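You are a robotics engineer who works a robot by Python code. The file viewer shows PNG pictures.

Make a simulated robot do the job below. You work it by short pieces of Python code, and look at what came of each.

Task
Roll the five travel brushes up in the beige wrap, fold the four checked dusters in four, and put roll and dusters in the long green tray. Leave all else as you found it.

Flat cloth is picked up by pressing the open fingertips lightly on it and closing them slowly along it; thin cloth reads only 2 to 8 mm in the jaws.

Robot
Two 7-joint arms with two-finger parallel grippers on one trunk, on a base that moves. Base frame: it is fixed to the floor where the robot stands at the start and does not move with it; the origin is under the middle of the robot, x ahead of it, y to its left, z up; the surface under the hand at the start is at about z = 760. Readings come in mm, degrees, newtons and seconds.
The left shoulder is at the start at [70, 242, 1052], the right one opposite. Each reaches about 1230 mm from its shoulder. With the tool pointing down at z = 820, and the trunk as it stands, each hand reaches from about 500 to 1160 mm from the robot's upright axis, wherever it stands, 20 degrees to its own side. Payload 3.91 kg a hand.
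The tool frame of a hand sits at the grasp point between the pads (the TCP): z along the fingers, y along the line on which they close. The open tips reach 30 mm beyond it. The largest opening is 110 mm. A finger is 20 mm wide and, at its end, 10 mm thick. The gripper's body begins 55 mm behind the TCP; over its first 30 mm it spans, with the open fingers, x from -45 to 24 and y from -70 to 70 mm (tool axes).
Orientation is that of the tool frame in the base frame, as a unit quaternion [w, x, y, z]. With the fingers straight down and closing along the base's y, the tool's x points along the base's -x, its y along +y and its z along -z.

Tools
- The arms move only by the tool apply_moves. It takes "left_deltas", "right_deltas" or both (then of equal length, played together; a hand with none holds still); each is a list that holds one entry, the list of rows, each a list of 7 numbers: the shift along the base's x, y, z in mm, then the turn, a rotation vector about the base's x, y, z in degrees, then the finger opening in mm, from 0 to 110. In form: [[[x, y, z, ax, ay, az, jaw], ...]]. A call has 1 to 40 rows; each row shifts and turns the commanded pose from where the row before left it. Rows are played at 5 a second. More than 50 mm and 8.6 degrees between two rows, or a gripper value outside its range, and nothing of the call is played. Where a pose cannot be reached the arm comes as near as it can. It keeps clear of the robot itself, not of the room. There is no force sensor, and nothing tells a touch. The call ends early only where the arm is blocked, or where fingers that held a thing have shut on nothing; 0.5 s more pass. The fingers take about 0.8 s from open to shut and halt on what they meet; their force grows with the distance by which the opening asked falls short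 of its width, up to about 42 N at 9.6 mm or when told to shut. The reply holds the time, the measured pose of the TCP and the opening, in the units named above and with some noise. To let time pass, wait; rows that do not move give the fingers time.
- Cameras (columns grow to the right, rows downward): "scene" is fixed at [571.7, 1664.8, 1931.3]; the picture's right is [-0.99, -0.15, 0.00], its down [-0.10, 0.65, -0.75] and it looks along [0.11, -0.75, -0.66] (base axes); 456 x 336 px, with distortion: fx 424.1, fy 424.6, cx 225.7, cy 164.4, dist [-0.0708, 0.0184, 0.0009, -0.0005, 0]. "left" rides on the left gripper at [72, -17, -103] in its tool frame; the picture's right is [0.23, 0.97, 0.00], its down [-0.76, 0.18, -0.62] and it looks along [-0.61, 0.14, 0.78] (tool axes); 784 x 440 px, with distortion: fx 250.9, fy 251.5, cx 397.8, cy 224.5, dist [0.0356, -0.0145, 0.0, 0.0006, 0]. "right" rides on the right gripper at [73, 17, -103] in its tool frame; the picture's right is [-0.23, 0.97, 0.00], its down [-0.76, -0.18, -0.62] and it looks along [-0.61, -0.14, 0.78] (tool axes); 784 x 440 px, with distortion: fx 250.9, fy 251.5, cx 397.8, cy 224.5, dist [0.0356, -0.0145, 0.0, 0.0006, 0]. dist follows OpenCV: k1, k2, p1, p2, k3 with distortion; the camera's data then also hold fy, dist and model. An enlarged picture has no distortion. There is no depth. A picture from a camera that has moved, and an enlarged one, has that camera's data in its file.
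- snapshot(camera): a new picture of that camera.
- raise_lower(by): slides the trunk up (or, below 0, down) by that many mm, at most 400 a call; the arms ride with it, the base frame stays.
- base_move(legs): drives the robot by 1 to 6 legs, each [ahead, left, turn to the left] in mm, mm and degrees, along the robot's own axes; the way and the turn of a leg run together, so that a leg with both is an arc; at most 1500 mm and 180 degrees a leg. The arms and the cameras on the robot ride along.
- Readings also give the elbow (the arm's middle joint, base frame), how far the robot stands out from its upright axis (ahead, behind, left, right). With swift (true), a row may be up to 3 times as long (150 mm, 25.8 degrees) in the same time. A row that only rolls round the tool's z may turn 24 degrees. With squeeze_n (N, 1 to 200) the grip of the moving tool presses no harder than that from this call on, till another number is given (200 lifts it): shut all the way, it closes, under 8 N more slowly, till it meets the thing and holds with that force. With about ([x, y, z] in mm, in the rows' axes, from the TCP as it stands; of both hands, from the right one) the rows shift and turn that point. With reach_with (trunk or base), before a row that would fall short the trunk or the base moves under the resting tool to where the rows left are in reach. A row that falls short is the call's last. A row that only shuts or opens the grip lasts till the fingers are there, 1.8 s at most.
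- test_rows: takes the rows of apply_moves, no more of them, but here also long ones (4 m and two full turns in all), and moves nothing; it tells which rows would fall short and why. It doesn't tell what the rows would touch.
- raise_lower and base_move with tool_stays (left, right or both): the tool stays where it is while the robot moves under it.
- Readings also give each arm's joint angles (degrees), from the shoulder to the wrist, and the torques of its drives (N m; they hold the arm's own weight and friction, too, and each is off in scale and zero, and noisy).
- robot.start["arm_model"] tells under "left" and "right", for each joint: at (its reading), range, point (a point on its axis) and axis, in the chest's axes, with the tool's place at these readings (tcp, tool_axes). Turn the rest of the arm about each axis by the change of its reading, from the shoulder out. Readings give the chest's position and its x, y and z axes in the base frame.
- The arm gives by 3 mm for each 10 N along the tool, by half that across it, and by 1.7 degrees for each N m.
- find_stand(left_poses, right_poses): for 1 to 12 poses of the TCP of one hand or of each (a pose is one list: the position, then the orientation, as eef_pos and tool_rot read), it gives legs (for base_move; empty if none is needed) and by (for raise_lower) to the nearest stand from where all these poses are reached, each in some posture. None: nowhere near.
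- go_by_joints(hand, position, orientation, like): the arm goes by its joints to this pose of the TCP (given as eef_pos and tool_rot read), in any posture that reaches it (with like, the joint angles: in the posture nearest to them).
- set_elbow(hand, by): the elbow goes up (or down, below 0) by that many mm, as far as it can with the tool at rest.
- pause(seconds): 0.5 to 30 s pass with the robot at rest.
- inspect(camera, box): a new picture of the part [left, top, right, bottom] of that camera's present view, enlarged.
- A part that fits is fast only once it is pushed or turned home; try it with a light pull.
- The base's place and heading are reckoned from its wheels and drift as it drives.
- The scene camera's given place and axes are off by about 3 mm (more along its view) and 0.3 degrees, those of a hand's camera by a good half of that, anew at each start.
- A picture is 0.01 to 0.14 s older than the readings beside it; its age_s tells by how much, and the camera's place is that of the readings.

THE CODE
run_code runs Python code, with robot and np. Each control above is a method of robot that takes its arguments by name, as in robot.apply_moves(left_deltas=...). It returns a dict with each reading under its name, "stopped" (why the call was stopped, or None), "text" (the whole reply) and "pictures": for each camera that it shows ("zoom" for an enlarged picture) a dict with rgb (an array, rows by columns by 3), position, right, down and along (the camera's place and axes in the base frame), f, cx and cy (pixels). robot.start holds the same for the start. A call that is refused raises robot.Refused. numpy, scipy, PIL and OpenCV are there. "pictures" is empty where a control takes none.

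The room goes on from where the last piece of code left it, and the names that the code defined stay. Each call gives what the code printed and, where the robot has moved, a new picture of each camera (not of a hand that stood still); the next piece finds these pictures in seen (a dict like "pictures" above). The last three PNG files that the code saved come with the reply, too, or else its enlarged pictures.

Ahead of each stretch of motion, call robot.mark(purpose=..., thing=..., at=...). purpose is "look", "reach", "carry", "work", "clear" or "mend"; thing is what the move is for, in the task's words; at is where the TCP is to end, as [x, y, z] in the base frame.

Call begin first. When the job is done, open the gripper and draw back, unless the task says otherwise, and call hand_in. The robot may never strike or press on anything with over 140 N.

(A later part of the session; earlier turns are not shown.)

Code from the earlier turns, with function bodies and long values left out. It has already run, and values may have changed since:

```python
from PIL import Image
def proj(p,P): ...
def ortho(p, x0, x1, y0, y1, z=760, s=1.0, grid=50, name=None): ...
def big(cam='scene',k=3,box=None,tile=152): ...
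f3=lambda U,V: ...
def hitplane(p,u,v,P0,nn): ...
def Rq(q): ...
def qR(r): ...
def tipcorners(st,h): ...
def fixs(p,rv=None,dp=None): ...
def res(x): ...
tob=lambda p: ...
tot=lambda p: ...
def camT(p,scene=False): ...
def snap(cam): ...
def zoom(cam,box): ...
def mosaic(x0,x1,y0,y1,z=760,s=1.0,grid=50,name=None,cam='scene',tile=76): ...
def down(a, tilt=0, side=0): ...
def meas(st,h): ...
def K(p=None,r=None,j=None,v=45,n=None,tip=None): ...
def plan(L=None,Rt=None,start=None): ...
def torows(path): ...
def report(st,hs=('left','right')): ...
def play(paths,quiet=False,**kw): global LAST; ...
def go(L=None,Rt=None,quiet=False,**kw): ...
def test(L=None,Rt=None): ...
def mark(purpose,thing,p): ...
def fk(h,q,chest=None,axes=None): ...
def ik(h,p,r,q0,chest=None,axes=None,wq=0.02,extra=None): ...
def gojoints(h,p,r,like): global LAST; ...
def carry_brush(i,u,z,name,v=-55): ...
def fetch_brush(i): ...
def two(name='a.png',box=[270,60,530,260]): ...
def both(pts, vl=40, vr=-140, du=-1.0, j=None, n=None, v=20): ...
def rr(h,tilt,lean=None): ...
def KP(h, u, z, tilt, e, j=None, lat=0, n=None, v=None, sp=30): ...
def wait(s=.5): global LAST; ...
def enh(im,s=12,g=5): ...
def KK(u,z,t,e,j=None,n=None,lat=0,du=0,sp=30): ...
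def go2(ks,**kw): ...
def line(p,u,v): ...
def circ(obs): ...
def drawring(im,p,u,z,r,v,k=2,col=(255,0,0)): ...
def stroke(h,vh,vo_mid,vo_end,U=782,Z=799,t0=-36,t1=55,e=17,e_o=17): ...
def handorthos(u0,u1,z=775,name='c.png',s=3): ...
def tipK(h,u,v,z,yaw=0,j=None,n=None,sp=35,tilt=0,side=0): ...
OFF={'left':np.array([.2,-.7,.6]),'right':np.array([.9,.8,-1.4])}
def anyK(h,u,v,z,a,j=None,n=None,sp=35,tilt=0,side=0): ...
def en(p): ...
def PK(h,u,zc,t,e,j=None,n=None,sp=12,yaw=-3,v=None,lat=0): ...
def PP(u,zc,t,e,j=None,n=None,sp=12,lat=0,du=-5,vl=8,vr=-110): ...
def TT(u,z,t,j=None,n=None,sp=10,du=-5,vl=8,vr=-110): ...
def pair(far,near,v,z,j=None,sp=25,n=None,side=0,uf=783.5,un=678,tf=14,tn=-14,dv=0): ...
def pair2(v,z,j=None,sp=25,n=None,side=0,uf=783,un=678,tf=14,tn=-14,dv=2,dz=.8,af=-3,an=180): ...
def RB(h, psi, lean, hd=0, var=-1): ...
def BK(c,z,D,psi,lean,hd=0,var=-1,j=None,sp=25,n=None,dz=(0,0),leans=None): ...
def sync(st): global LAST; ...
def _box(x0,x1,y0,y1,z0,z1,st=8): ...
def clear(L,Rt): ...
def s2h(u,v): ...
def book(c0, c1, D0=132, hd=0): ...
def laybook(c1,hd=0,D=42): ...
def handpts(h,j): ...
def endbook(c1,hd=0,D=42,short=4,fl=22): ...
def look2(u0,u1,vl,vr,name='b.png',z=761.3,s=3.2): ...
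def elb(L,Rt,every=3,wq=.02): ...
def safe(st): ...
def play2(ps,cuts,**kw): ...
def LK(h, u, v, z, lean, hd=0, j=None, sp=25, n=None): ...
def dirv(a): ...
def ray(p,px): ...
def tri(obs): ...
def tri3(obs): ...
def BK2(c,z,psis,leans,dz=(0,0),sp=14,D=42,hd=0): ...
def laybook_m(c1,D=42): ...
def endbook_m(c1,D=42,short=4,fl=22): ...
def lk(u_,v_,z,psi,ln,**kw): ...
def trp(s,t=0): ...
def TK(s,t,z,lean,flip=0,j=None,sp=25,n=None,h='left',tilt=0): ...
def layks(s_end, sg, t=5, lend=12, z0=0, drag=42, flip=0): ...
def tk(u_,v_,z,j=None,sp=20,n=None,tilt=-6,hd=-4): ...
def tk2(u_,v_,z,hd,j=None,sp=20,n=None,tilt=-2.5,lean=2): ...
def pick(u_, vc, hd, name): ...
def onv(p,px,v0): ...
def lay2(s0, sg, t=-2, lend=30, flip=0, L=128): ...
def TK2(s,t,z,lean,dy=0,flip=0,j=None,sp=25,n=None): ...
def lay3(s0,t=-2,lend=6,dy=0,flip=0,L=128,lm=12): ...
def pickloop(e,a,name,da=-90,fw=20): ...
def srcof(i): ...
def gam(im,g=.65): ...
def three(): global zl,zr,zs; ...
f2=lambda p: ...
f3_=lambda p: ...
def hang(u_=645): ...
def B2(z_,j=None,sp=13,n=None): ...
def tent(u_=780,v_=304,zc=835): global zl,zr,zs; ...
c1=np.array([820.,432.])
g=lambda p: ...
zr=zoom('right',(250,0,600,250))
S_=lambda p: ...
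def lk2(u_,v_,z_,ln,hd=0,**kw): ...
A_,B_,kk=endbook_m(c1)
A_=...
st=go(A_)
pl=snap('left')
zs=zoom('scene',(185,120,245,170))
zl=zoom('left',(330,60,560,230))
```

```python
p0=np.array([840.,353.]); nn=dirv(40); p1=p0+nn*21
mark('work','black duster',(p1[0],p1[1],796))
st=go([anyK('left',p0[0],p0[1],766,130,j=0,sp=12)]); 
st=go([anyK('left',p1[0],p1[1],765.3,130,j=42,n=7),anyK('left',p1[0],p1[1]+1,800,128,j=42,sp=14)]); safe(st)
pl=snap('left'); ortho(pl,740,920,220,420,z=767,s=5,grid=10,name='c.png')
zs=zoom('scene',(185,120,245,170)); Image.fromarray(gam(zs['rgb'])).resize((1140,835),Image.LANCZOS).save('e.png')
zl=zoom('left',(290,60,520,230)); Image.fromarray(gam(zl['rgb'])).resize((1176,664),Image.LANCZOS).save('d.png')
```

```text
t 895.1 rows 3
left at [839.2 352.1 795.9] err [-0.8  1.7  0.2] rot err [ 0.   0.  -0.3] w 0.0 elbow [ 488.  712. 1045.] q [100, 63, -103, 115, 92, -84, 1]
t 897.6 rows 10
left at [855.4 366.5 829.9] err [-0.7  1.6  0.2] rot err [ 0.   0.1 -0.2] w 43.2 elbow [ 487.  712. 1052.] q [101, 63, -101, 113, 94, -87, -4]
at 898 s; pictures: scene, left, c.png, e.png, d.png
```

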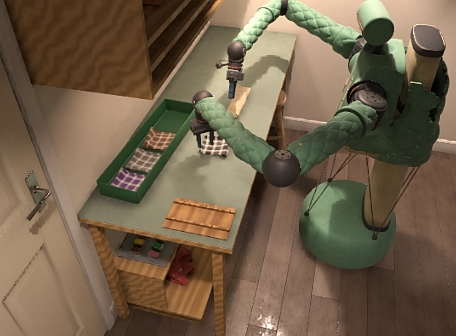

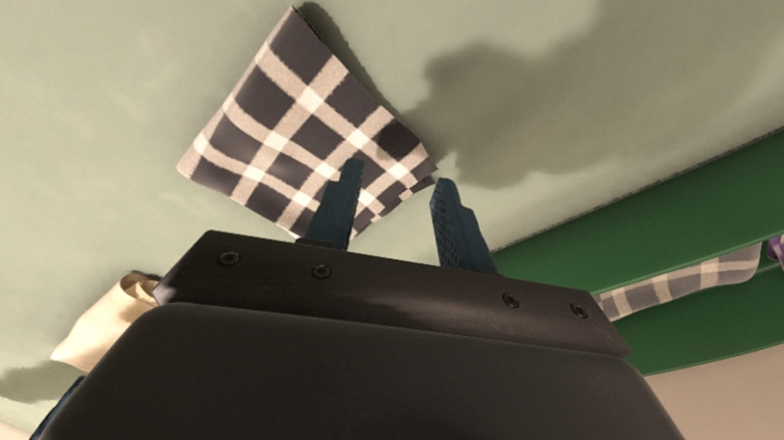

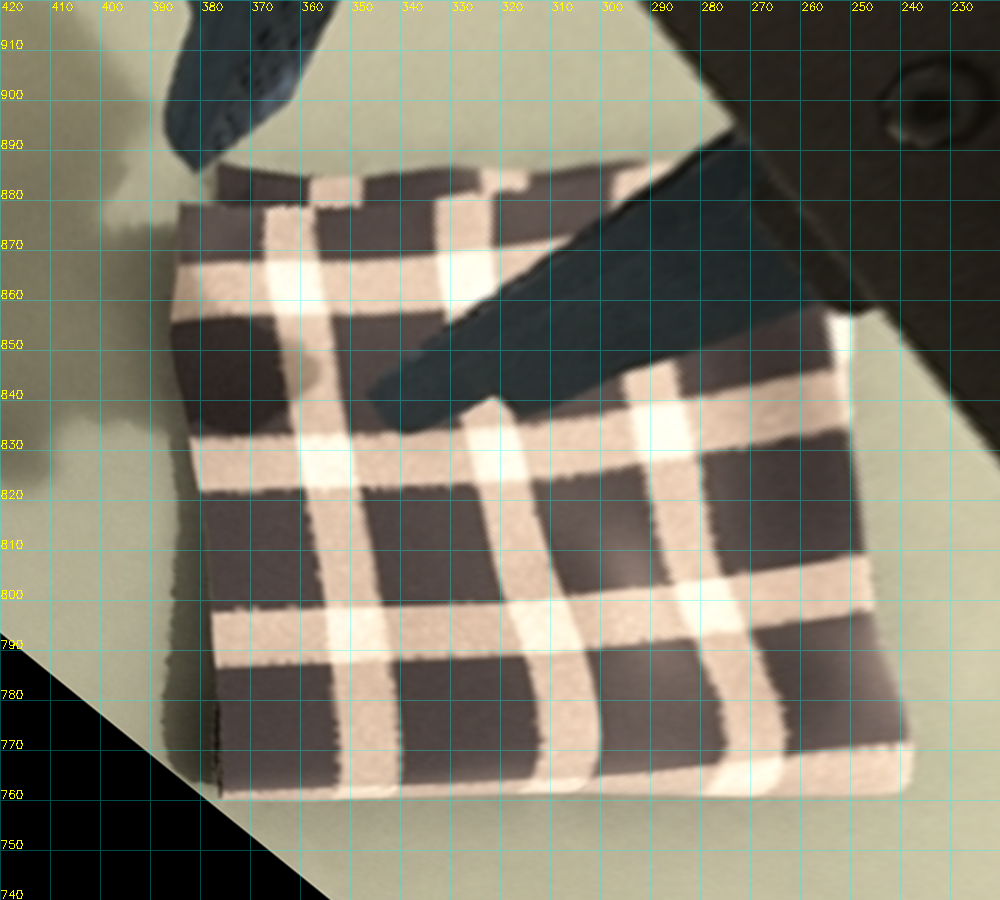

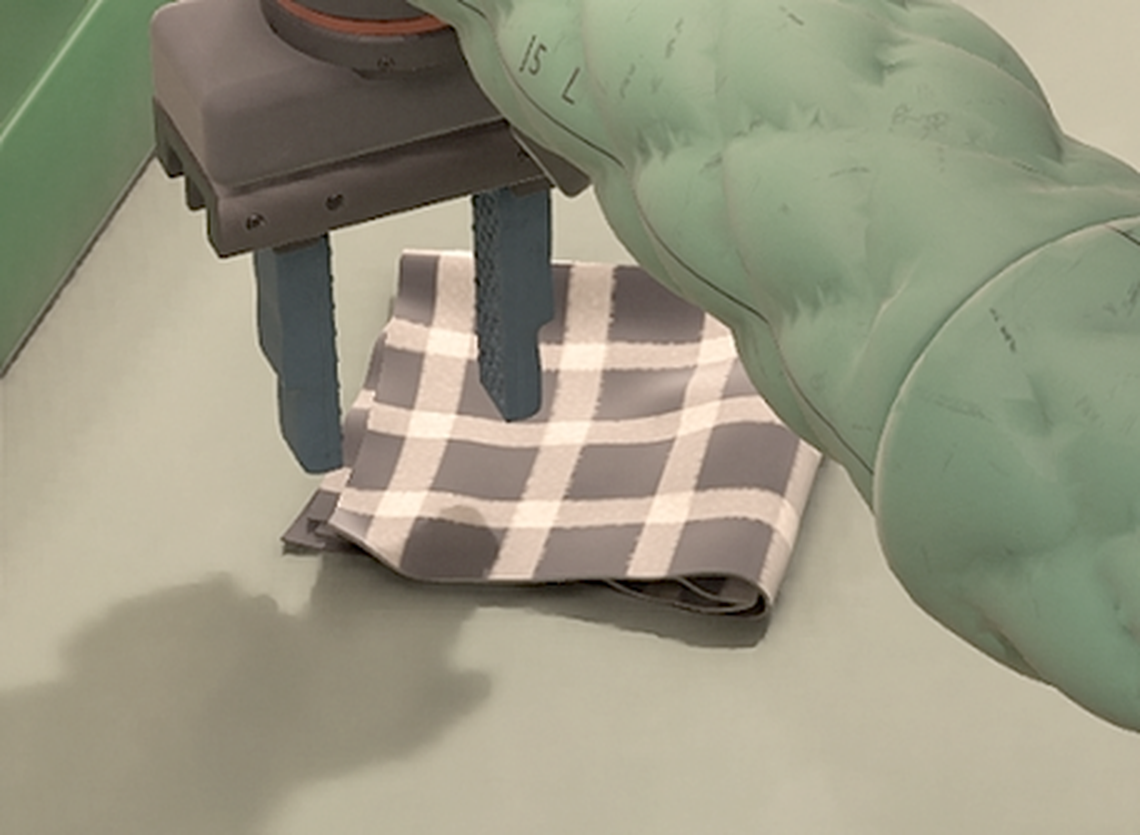

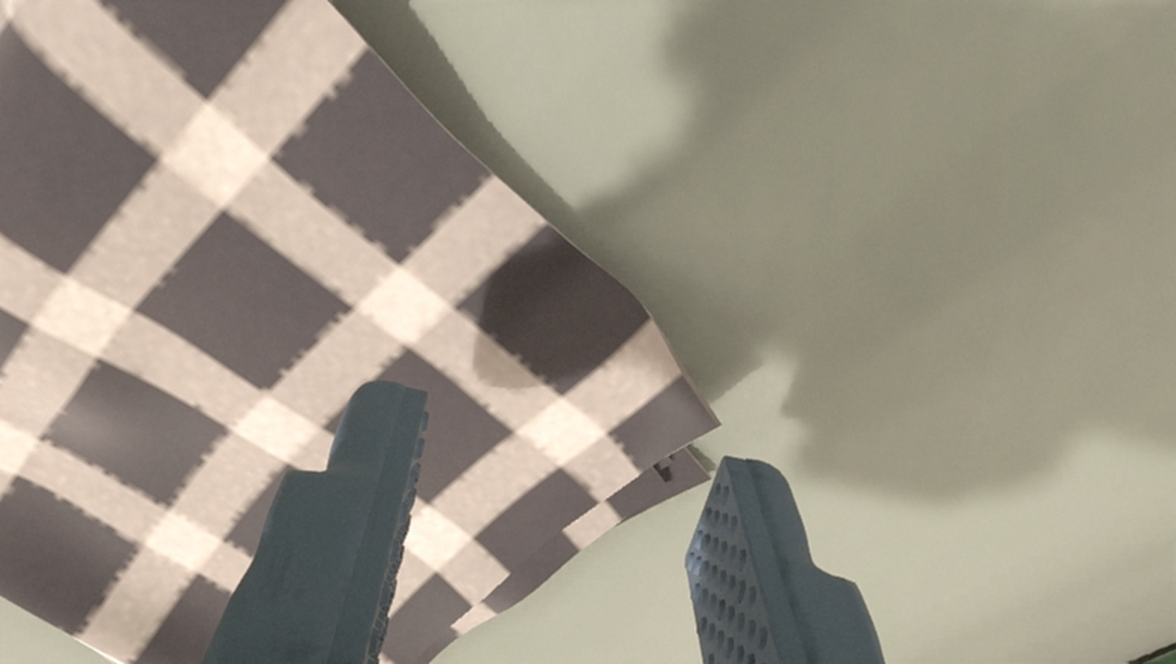

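```python
L_=[anyK('left',805,338,812,108,j=34,sp=25),anyK('left',762,311,800,90,j=30,sp=20)]
car=[anyK('left',793,310,795,90,sp=15),anyK('left',832,300,872,84,sp=25),anyK('left',890,262,952,62,sp=30),anyK('left',985,195,970,22,sp=32),TK(48,-3,962,0,sp=28),TK(30,-3,928,2,sp=16)]
ly=lay3(22,-3,lend=10,dy=0,L=121,lm=12)
test(L_+[anyK('left',780,310,762,90)]+car+ly,[K()]); clear(L_+[anyK('left',780,310,762,90)]+car+ly,[K()]); elb(L_+[anyK('left',780,310,762,90)]+car+ly,None,every=5)
mark('reach','black duster',(762,311,830))
st=go(L_); safe(st)
ortho(snap('left'),730,900,220,400,z=769,s=5,grid=10,name='c.png')
```

```text
40 every row is in reach
gap [210, 205, 198, 191, 185, 179, 177, 177, 177, 177, 174, 174, 175, 168, 162, 160, 157, 152, 148, 145, 144, 144, 147, 154, 155, 150, 141, 131, 119, 116, 117, 129, 147, 163, 180, 189, 196, 203, 209, 213, 217]
low [800, 805, 810, 811, 808, 802, 774, 764, 779, 797, 818, 838, 838, 838, 838, 838, 838, 838, 838, 838, 838, 838, 838, 838, 838, 838, 838, 838, 838, 838, 838, 838, 838, 838, 838, 832, 817, 803, 790, 779, 771]
left 0 [856. 365. 830.] elbow [ 492.  707. 1050.] wrist [ 856.  365. 1020.] [100, 63, -101, 111, 94, -86, -4] 0.0
left 5 [763. 309. 832.] elbow [ 475.  717. 1050.] wrist [ 763.  309. 1022.] [101, 65, -101, 125, 93, -87, -29] 0.0
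left 10 [803. 306. 848.] elbow [ 499.  703. 1057.] wrist [ 803.  306. 1037.] [101, 62, -100, 120, 95, -87, -35] 0.0
left 15 [875. 270. 970.] elbow [ 558.  653. 1107.] wrist [ 875.  270. 1160.] [107, 53, -95, 108, 102, -95, -58] 0.0
left 20 [963. 207. 999.] elbow [ 632.  575. 1119.] wrist [ 963.  206. 1189.] [105, 41, -92, 94, 102, -97, -97] 0.0
left 25 [1054.  153.  990.] elbow [ 690.  490. 1110.] wrist [1054.  154. 1180.] [102, 31, -91, 78, 100, -97, -137] 0.0
left 30 [1053.  135.  912.] elbow [ 695.  496. 1066.] wrist [1054.  149. 1101.] [97, 31, -91, 80, 99, -91, -136] 0.0
left 35 [1059.  219.  866.] elbow [ 661.  556. 1028.] wrist [1062.  257. 1052.] [93, 39, -89, 80, 101, -86, -144] 0.0
left 40 [1062.  255.  805.] elbow [ 651.  570. 1004.] wrist [1064.  288.  992.] [90, 41, -91, 80, 98, -83, -146] 0.0
t 899.4 rows 6
left at [761.4 310.3 829.9] err [-0.6  1.9  0.2] rot err [ 0.  -0.2 -0.3] w 31.3 elbow [ 470.  721. 1052.] q [102, 65, -101, 126, 93, -86, -30]
at 899 s; pictures: scene, left, c.png
```

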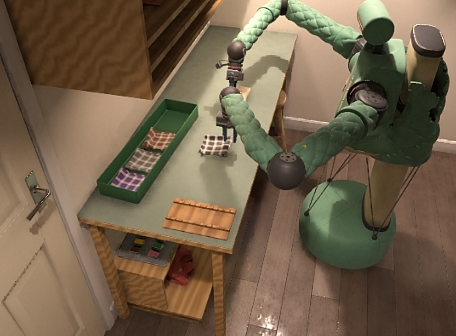

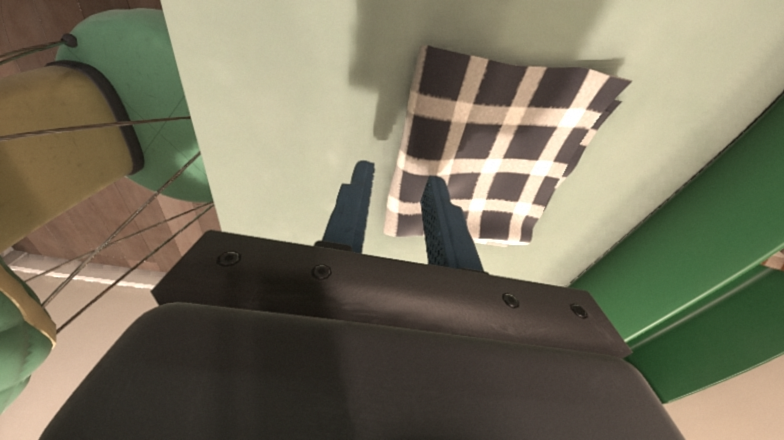

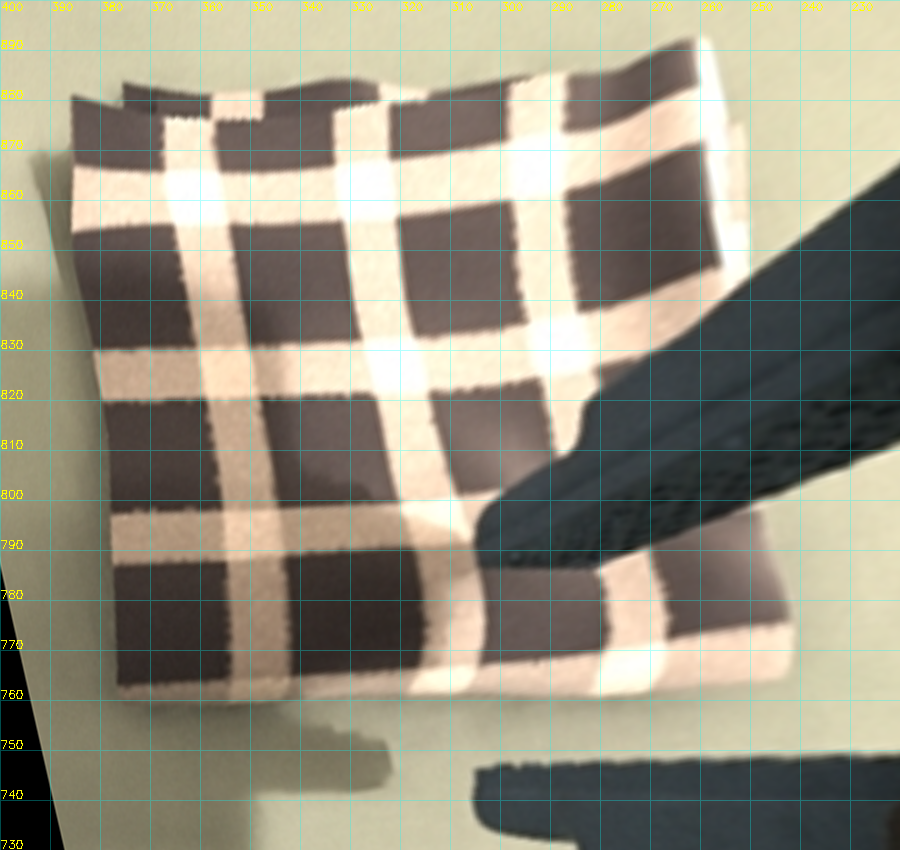

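```python
st=pickloop((761.5,316),90,'black duster',fw=21)
ortho(snap('left'),730,900,220,400,z=769,s=5,grid=10,name='c.png')
Image.fromarray(gam(zoom('left',(330,20,660,270))['rgb'])).resize((1176,664),Image.LANCZOS).save('d.png')
zs=zoom('scene',(190,122,245,168)); Image.fromarray(gam(zs['rgb'])).resize((1140,835),Image.LANCZOS).save('e.png')
```

```text
t 900.6 rows 4
left at [766.  315.1 793.2] err [-1.5  1.7  2. ] rot err [ 0.  -0.3 -0.2] w 30.9 elbow [ 472.  722. 1037.] q [98, 65, -102, 126, 90, -84, -31]
t 902.4 rows 7
left at [781.6 315.2 793.7] err [-0.9  1.8  2. ] rot err [-0.1 -0.2 -0.2] w 3.4 elbow [ 481.  716. 1041.] q [100, 64, -103, 124, 90, -84, -32]
at 902 s; pictures: scene, left, c.png, d.png, e.png
```

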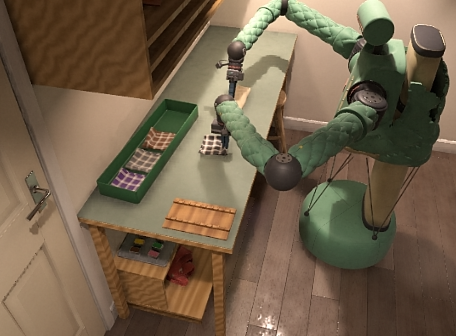

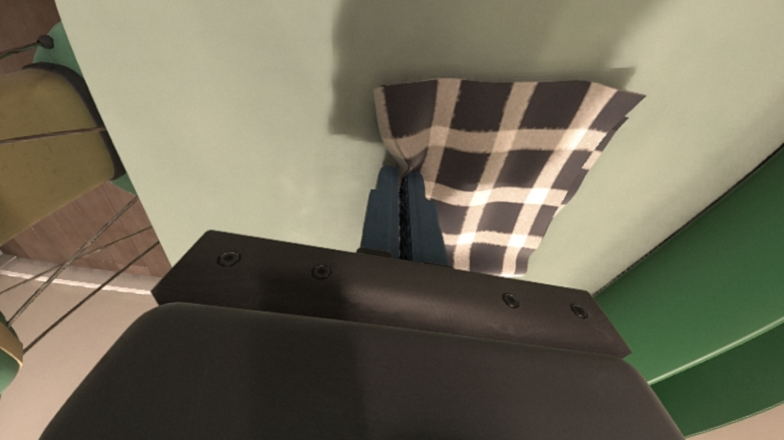

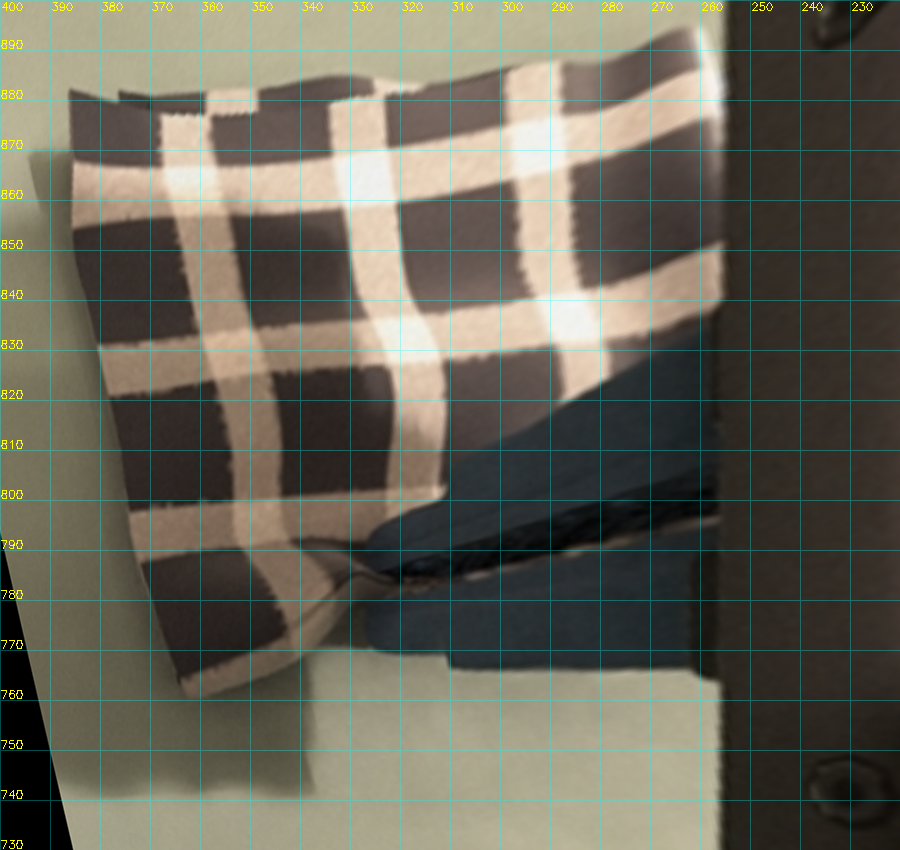

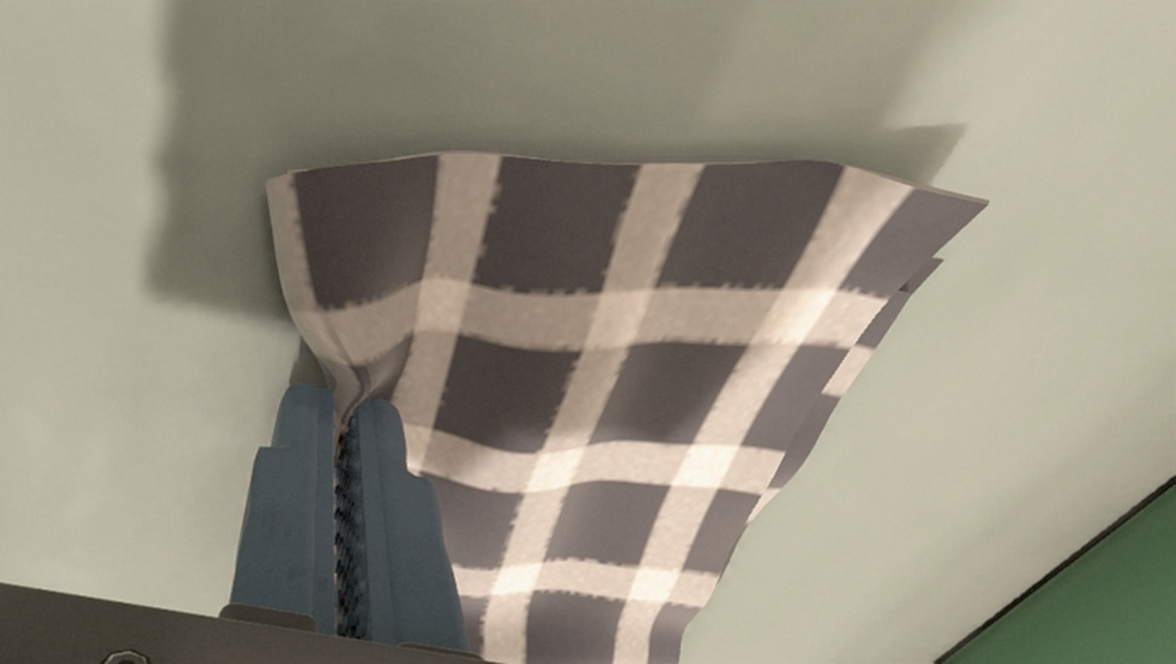

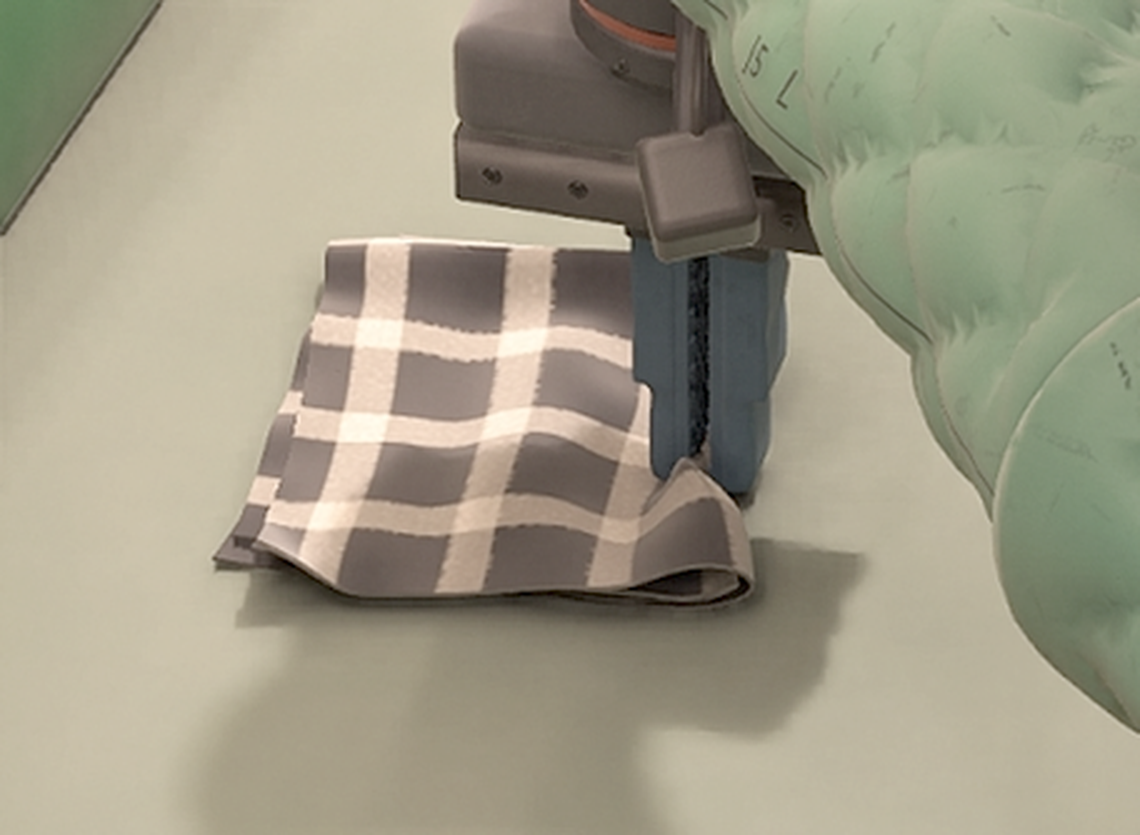

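```python
car=[anyK('left',795,316,795,90,sp=15),anyK('left',834,308,872,84,sp=25),anyK('left',890,268,952,62,sp=30),anyK('left',985,198,970,22,sp=32),TK(50,-3,962,0,sp=28),TK(34,-3,930,2,sp=16)]
ps=plan(car); print([p[0].round().tolist() for p in ps['left']])
mark('carry','black duster',(*trp(34,-3),960))
st=play({'left':ps['left'][:9]}); safe(st)
Image.fromarray(gam(zoom('left',(290,0,560,240))['rgb'])).resize((1176,664),Image.LANCZOS).save('d.png')
zs=zoom('scene',(180,90,245,150)); Image.fromarray(gam(zs['rgb'])).resize((1140,835),Image.LANCZOS).save('e.png')
```

```text
[[782.0, 313.0, 792.0], [787.0, 313.0, 803.0], [792.0, 313.0, 818.0], [800.0, 313.0, 835.0], [810.0, 312.0, 856.0], [821.0, 309.0, 879.0], [834.0, 305.0, 902.0], [848.0, 298.0, 927.0], [864.0, 287.0, 954.0], [880.0, 273.0, 975.0], [896.0, 261.0, 984.0], [913.0, 248.0, 989.0], [930.0, 235.0, 994.0], [947.0, 222.0, 997.0], [965.0, 209.0, 999.0], [983.0, 197.0, 1000.0], [1005.0, 185.0, 999.0], [1030.0, 174.0, 997.0], [1049.0, 164.0, 994.0], [1054.0, 155.0, 990.0], [1054.0, 148.0, 974.0], [1053.0, 143.0, 960.0]]
t 904.6 rows 8
left at [863.  288.9 953.7] err [-0.5  2.4 -0.2] rot err [-0.1 -0.2  0.1] w 4.4 elbow [ 535.  673. 1104.] q [108, 56, -96, 111, 102, -94, -53]
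at 905 s; pictures: scene, left, d.png, e.png
```

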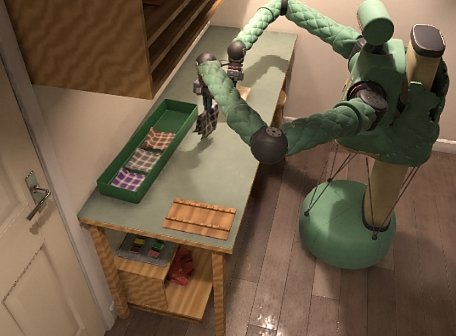

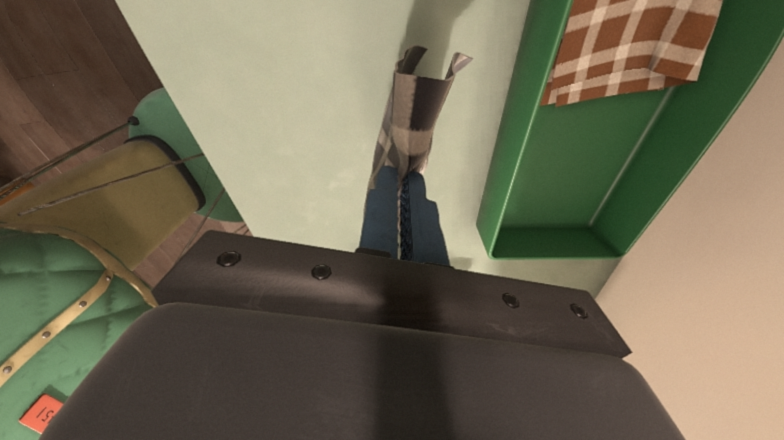

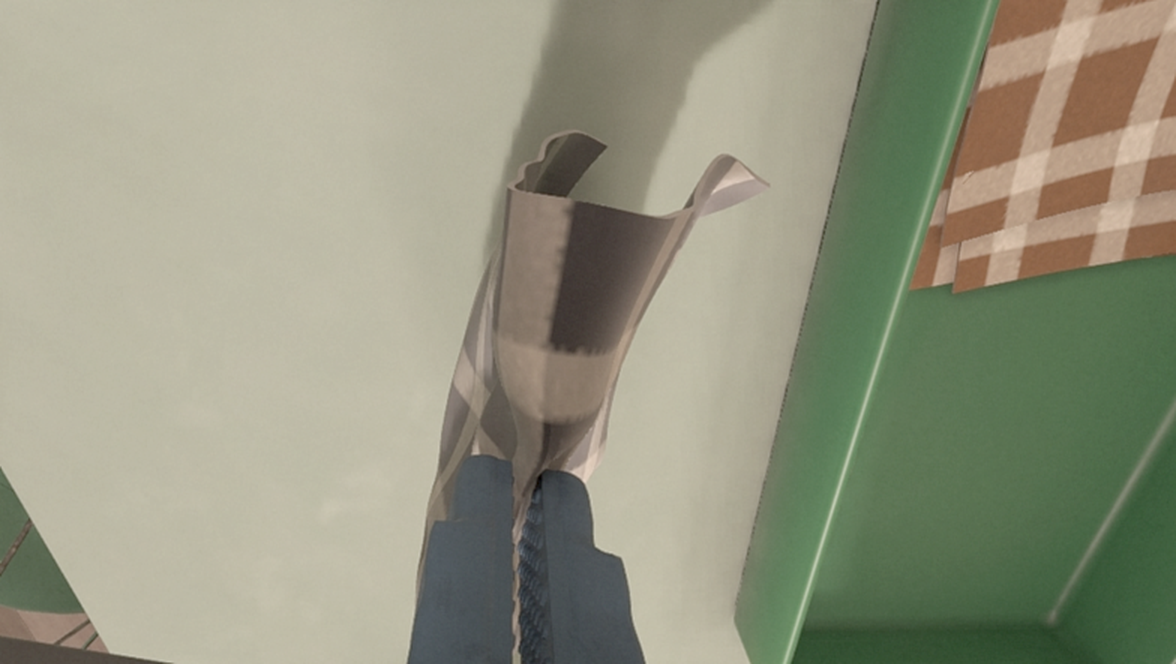

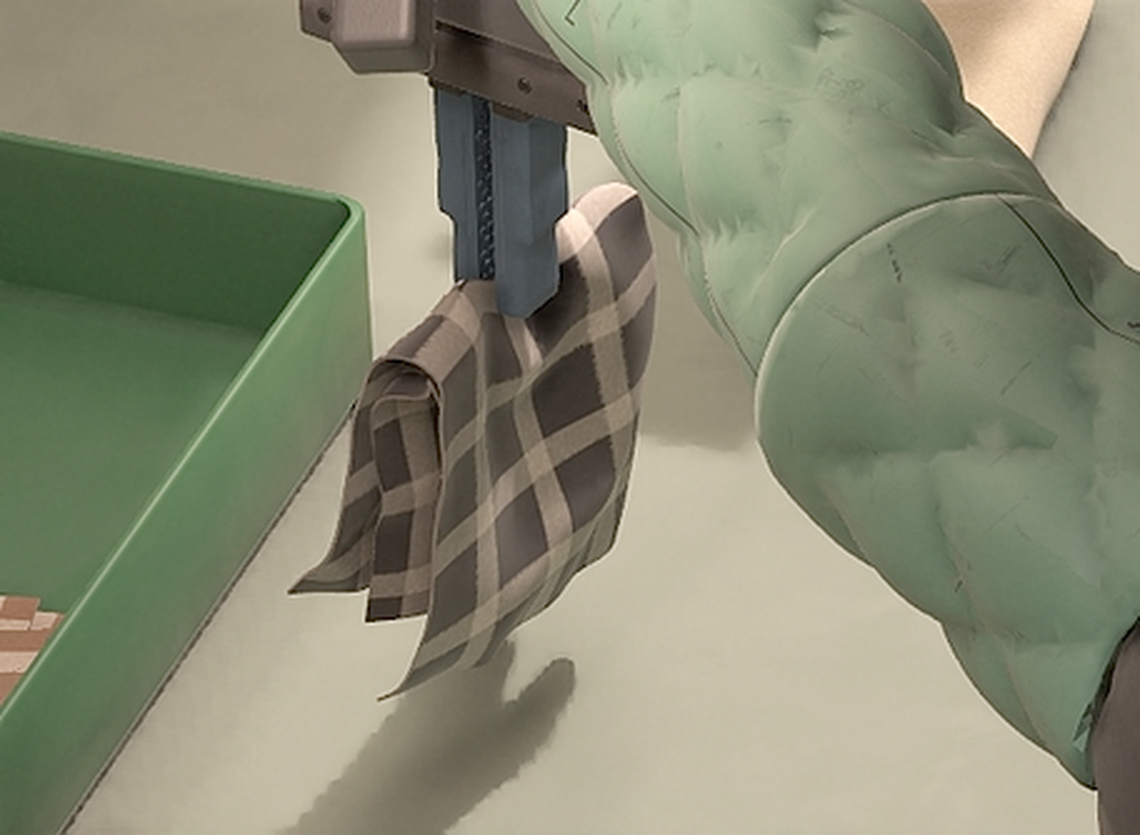

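```python
car=[anyK('left',893,266,954,60,sp=25),anyK('left',985,202,970,22,sp=32),TK(58,-3,962,0,sp=28),TK(46,-3,922,2,sp=16)]
mark('carry','black duster',(*trp(46,-3),952))
st=go(car); safe(st)
Image.fromarray(gam(zoom('left',(230,0,600,260))['rgb'])).resize((1176,664),Image.LANCZOS).save('d.png')
zs=zoom('scene',(145,75,210,140)); Image.fromarray(gam(zs['rgb'])).resize((1140,835),Image.LANCZOS).save('e.png')
```

```text
t 908.8 rows 14
left at [1053.6  156.4  951. ] err [-0.5  1.9 -0.7] rot err [-0.3 -0.3 -0.1] w 4.4 elbow [ 683.  510. 1096.] q [101, 33, -92, 81, 100, -94, -136]
at 909 s; pictures: scene, left, d.png, e.png
```

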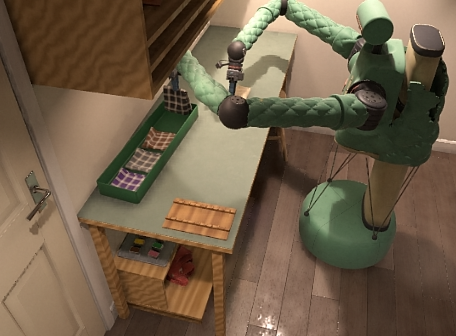

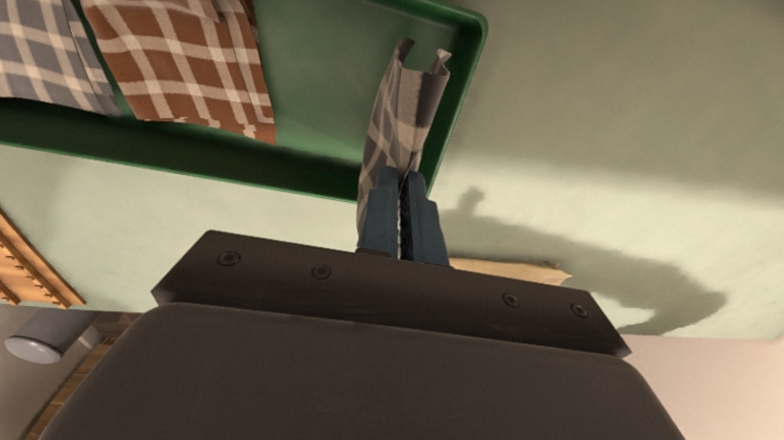

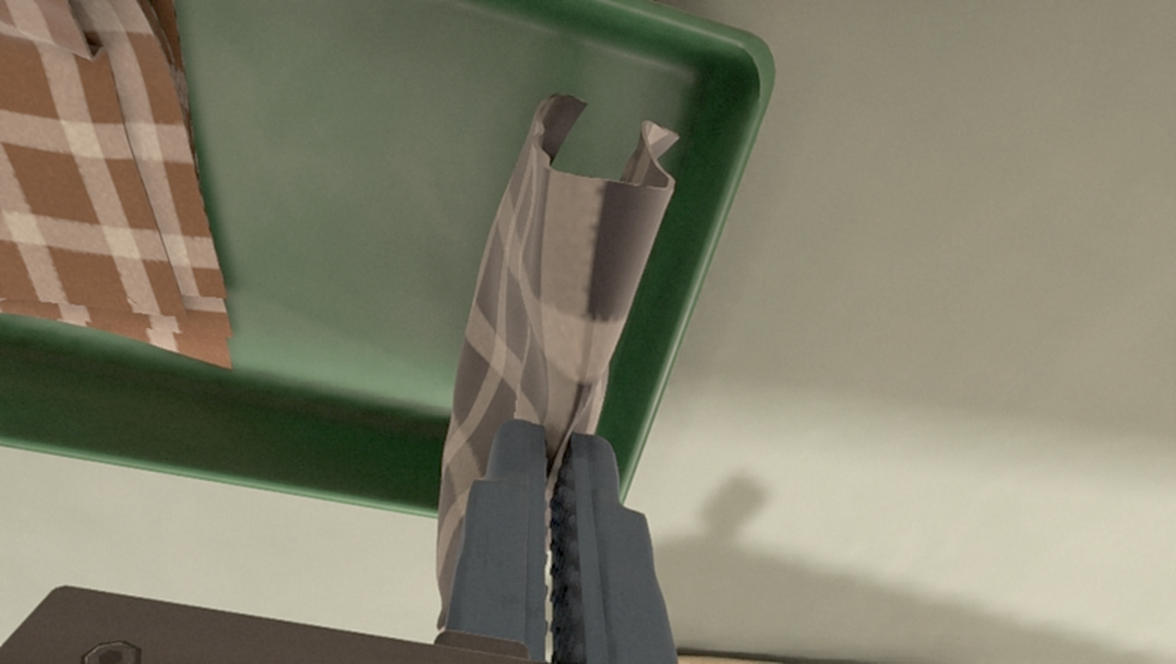

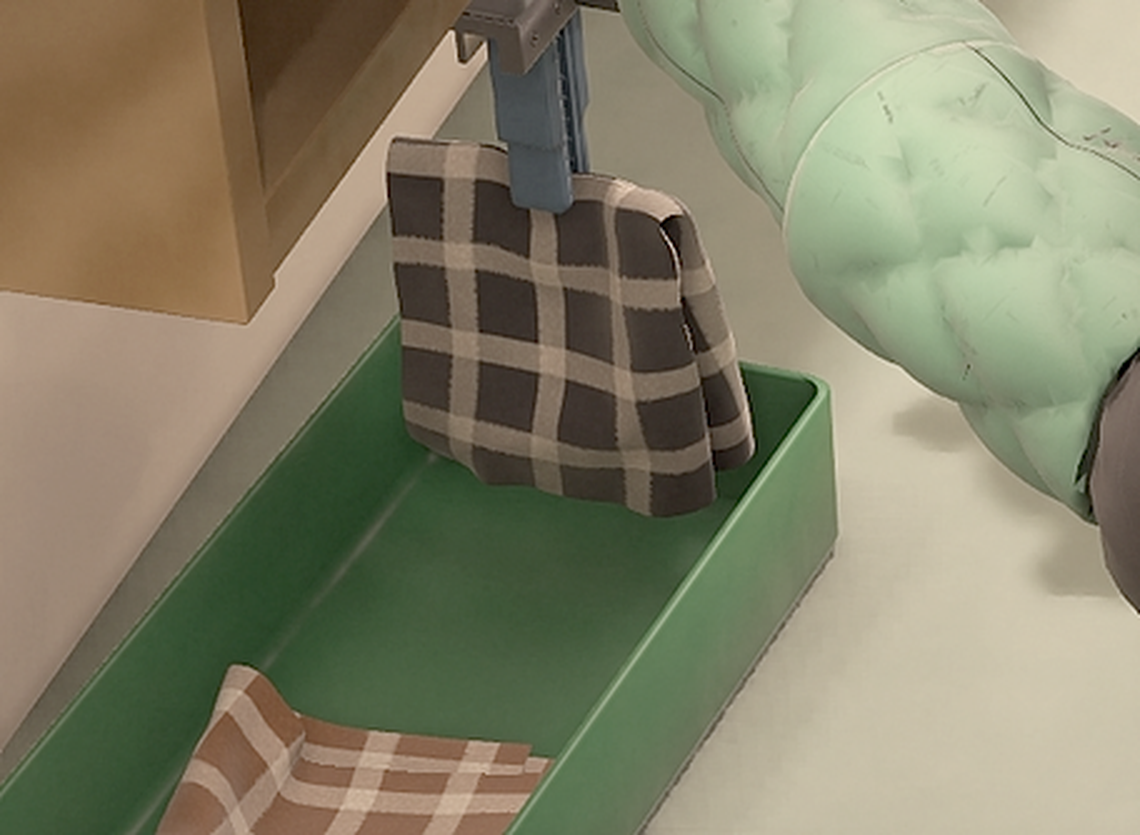

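```python
L_=[TK2(32,-3,902,2,sp=14),TK2(29,-3,884,4,sp=12),TK2(62,-3,869,8,sp=18),TK2(98,-3,844,12,sp=20),TK2(127,-3,808,12,sp=18),TK2(144,-3,776,12,sp=12)]
test(L_,[K()])
mark('carry','black duster',(*trp(150,-3),805))
st=go(L_); safe(st)
Image.fromarray(gam(zoom('left',(250,0,650,270))['rgb'])).resize((1176,664),Image.LANCZOS).save('d.png')
zs=zoom('scene',(145,90,205,145)); Image.fromarray(gam(zs['rgb'])).resize((1140,835),Image.LANCZOS).save('e.png')
ortho(snap('left'),970,1150,100,310,z=768,s=4,grid=10,name='c.png')
```

```text
14 every row is in reach
t 912.5 rows 14
left at [1061.6  260.3  805.3] err [-0.3  2.8  0.3] rot err [-0.1 -0.1 -0.1] w 4.8 elbow [ 642.  583. 1003.] q [90, 42, -90, 82, 99, -82, -146]
at 913 s; pictures: scene, left, d.png, e.png, c.png
```

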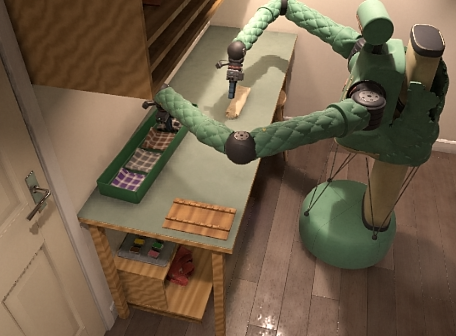

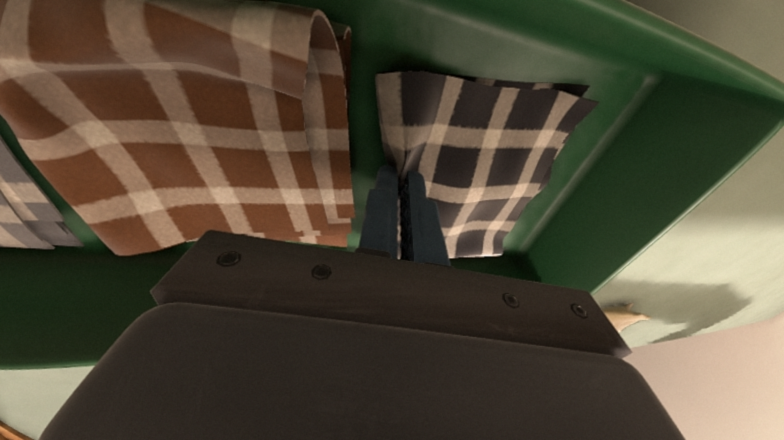

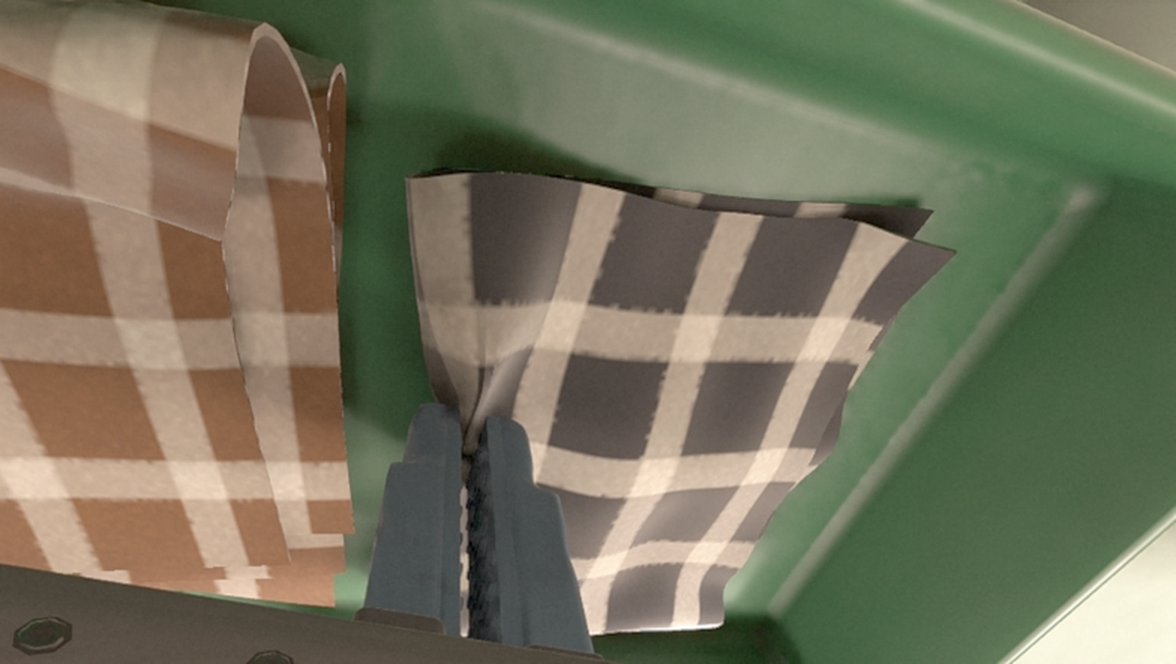

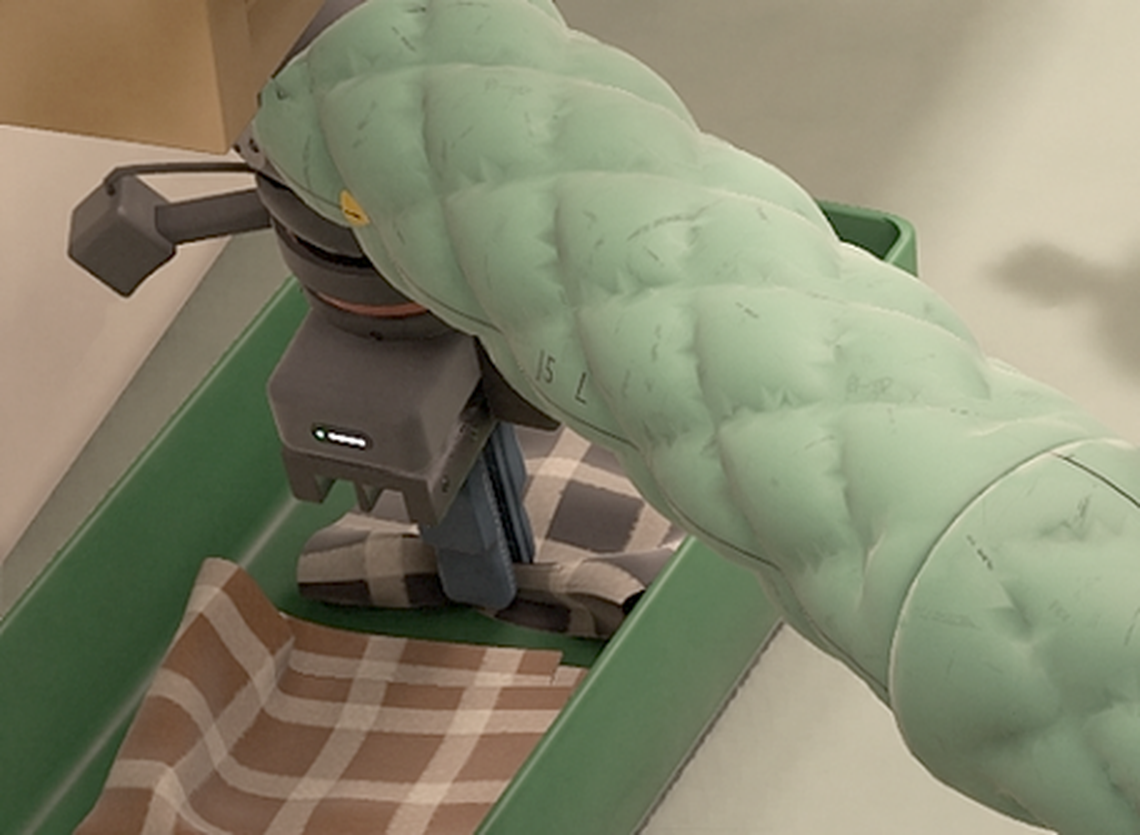

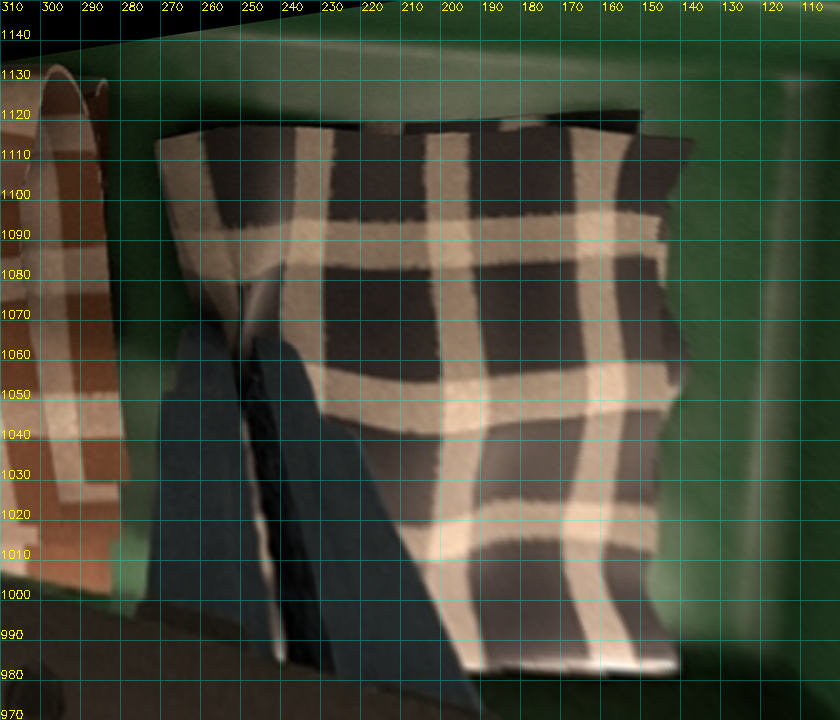

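```python
mark('clear','black duster',(*trp(135,-10),890))
L_=[TK2(144,-3,779,11,j=18,n=3),TK2(151,-3,803,6,4,j=24,sp=13),TK2(135,-10,862,0,22,j=40,sp=25)]
st=go(L_); safe(st)
zs=zoom('scene',(145,90,205,145)); Image.fromarray(gam(zs['rgb'])).resize((1140,835),Image.LANCZOS).save('e.png')
ortho(snap('left'),970,1170,100,430,z=768,s=3.3,grid=10,name='c.png')
ortho(snap('right'),740,890,-210,120,z=775,s=3.5,grid=10,name='d.png')
```

```text
t 915.2 rows 8
left at [1053.5  244.3  892.5] err [-0.3  1.6  0.8] rot err [-0.2 -0.  -0.3] w 39.8 elbow [ 654.  561. 1070.] q [98, 39, -94, 83, 96, -92, -119]
at 915 s; pictures: scene, left, e.png, c.png, d.png
```

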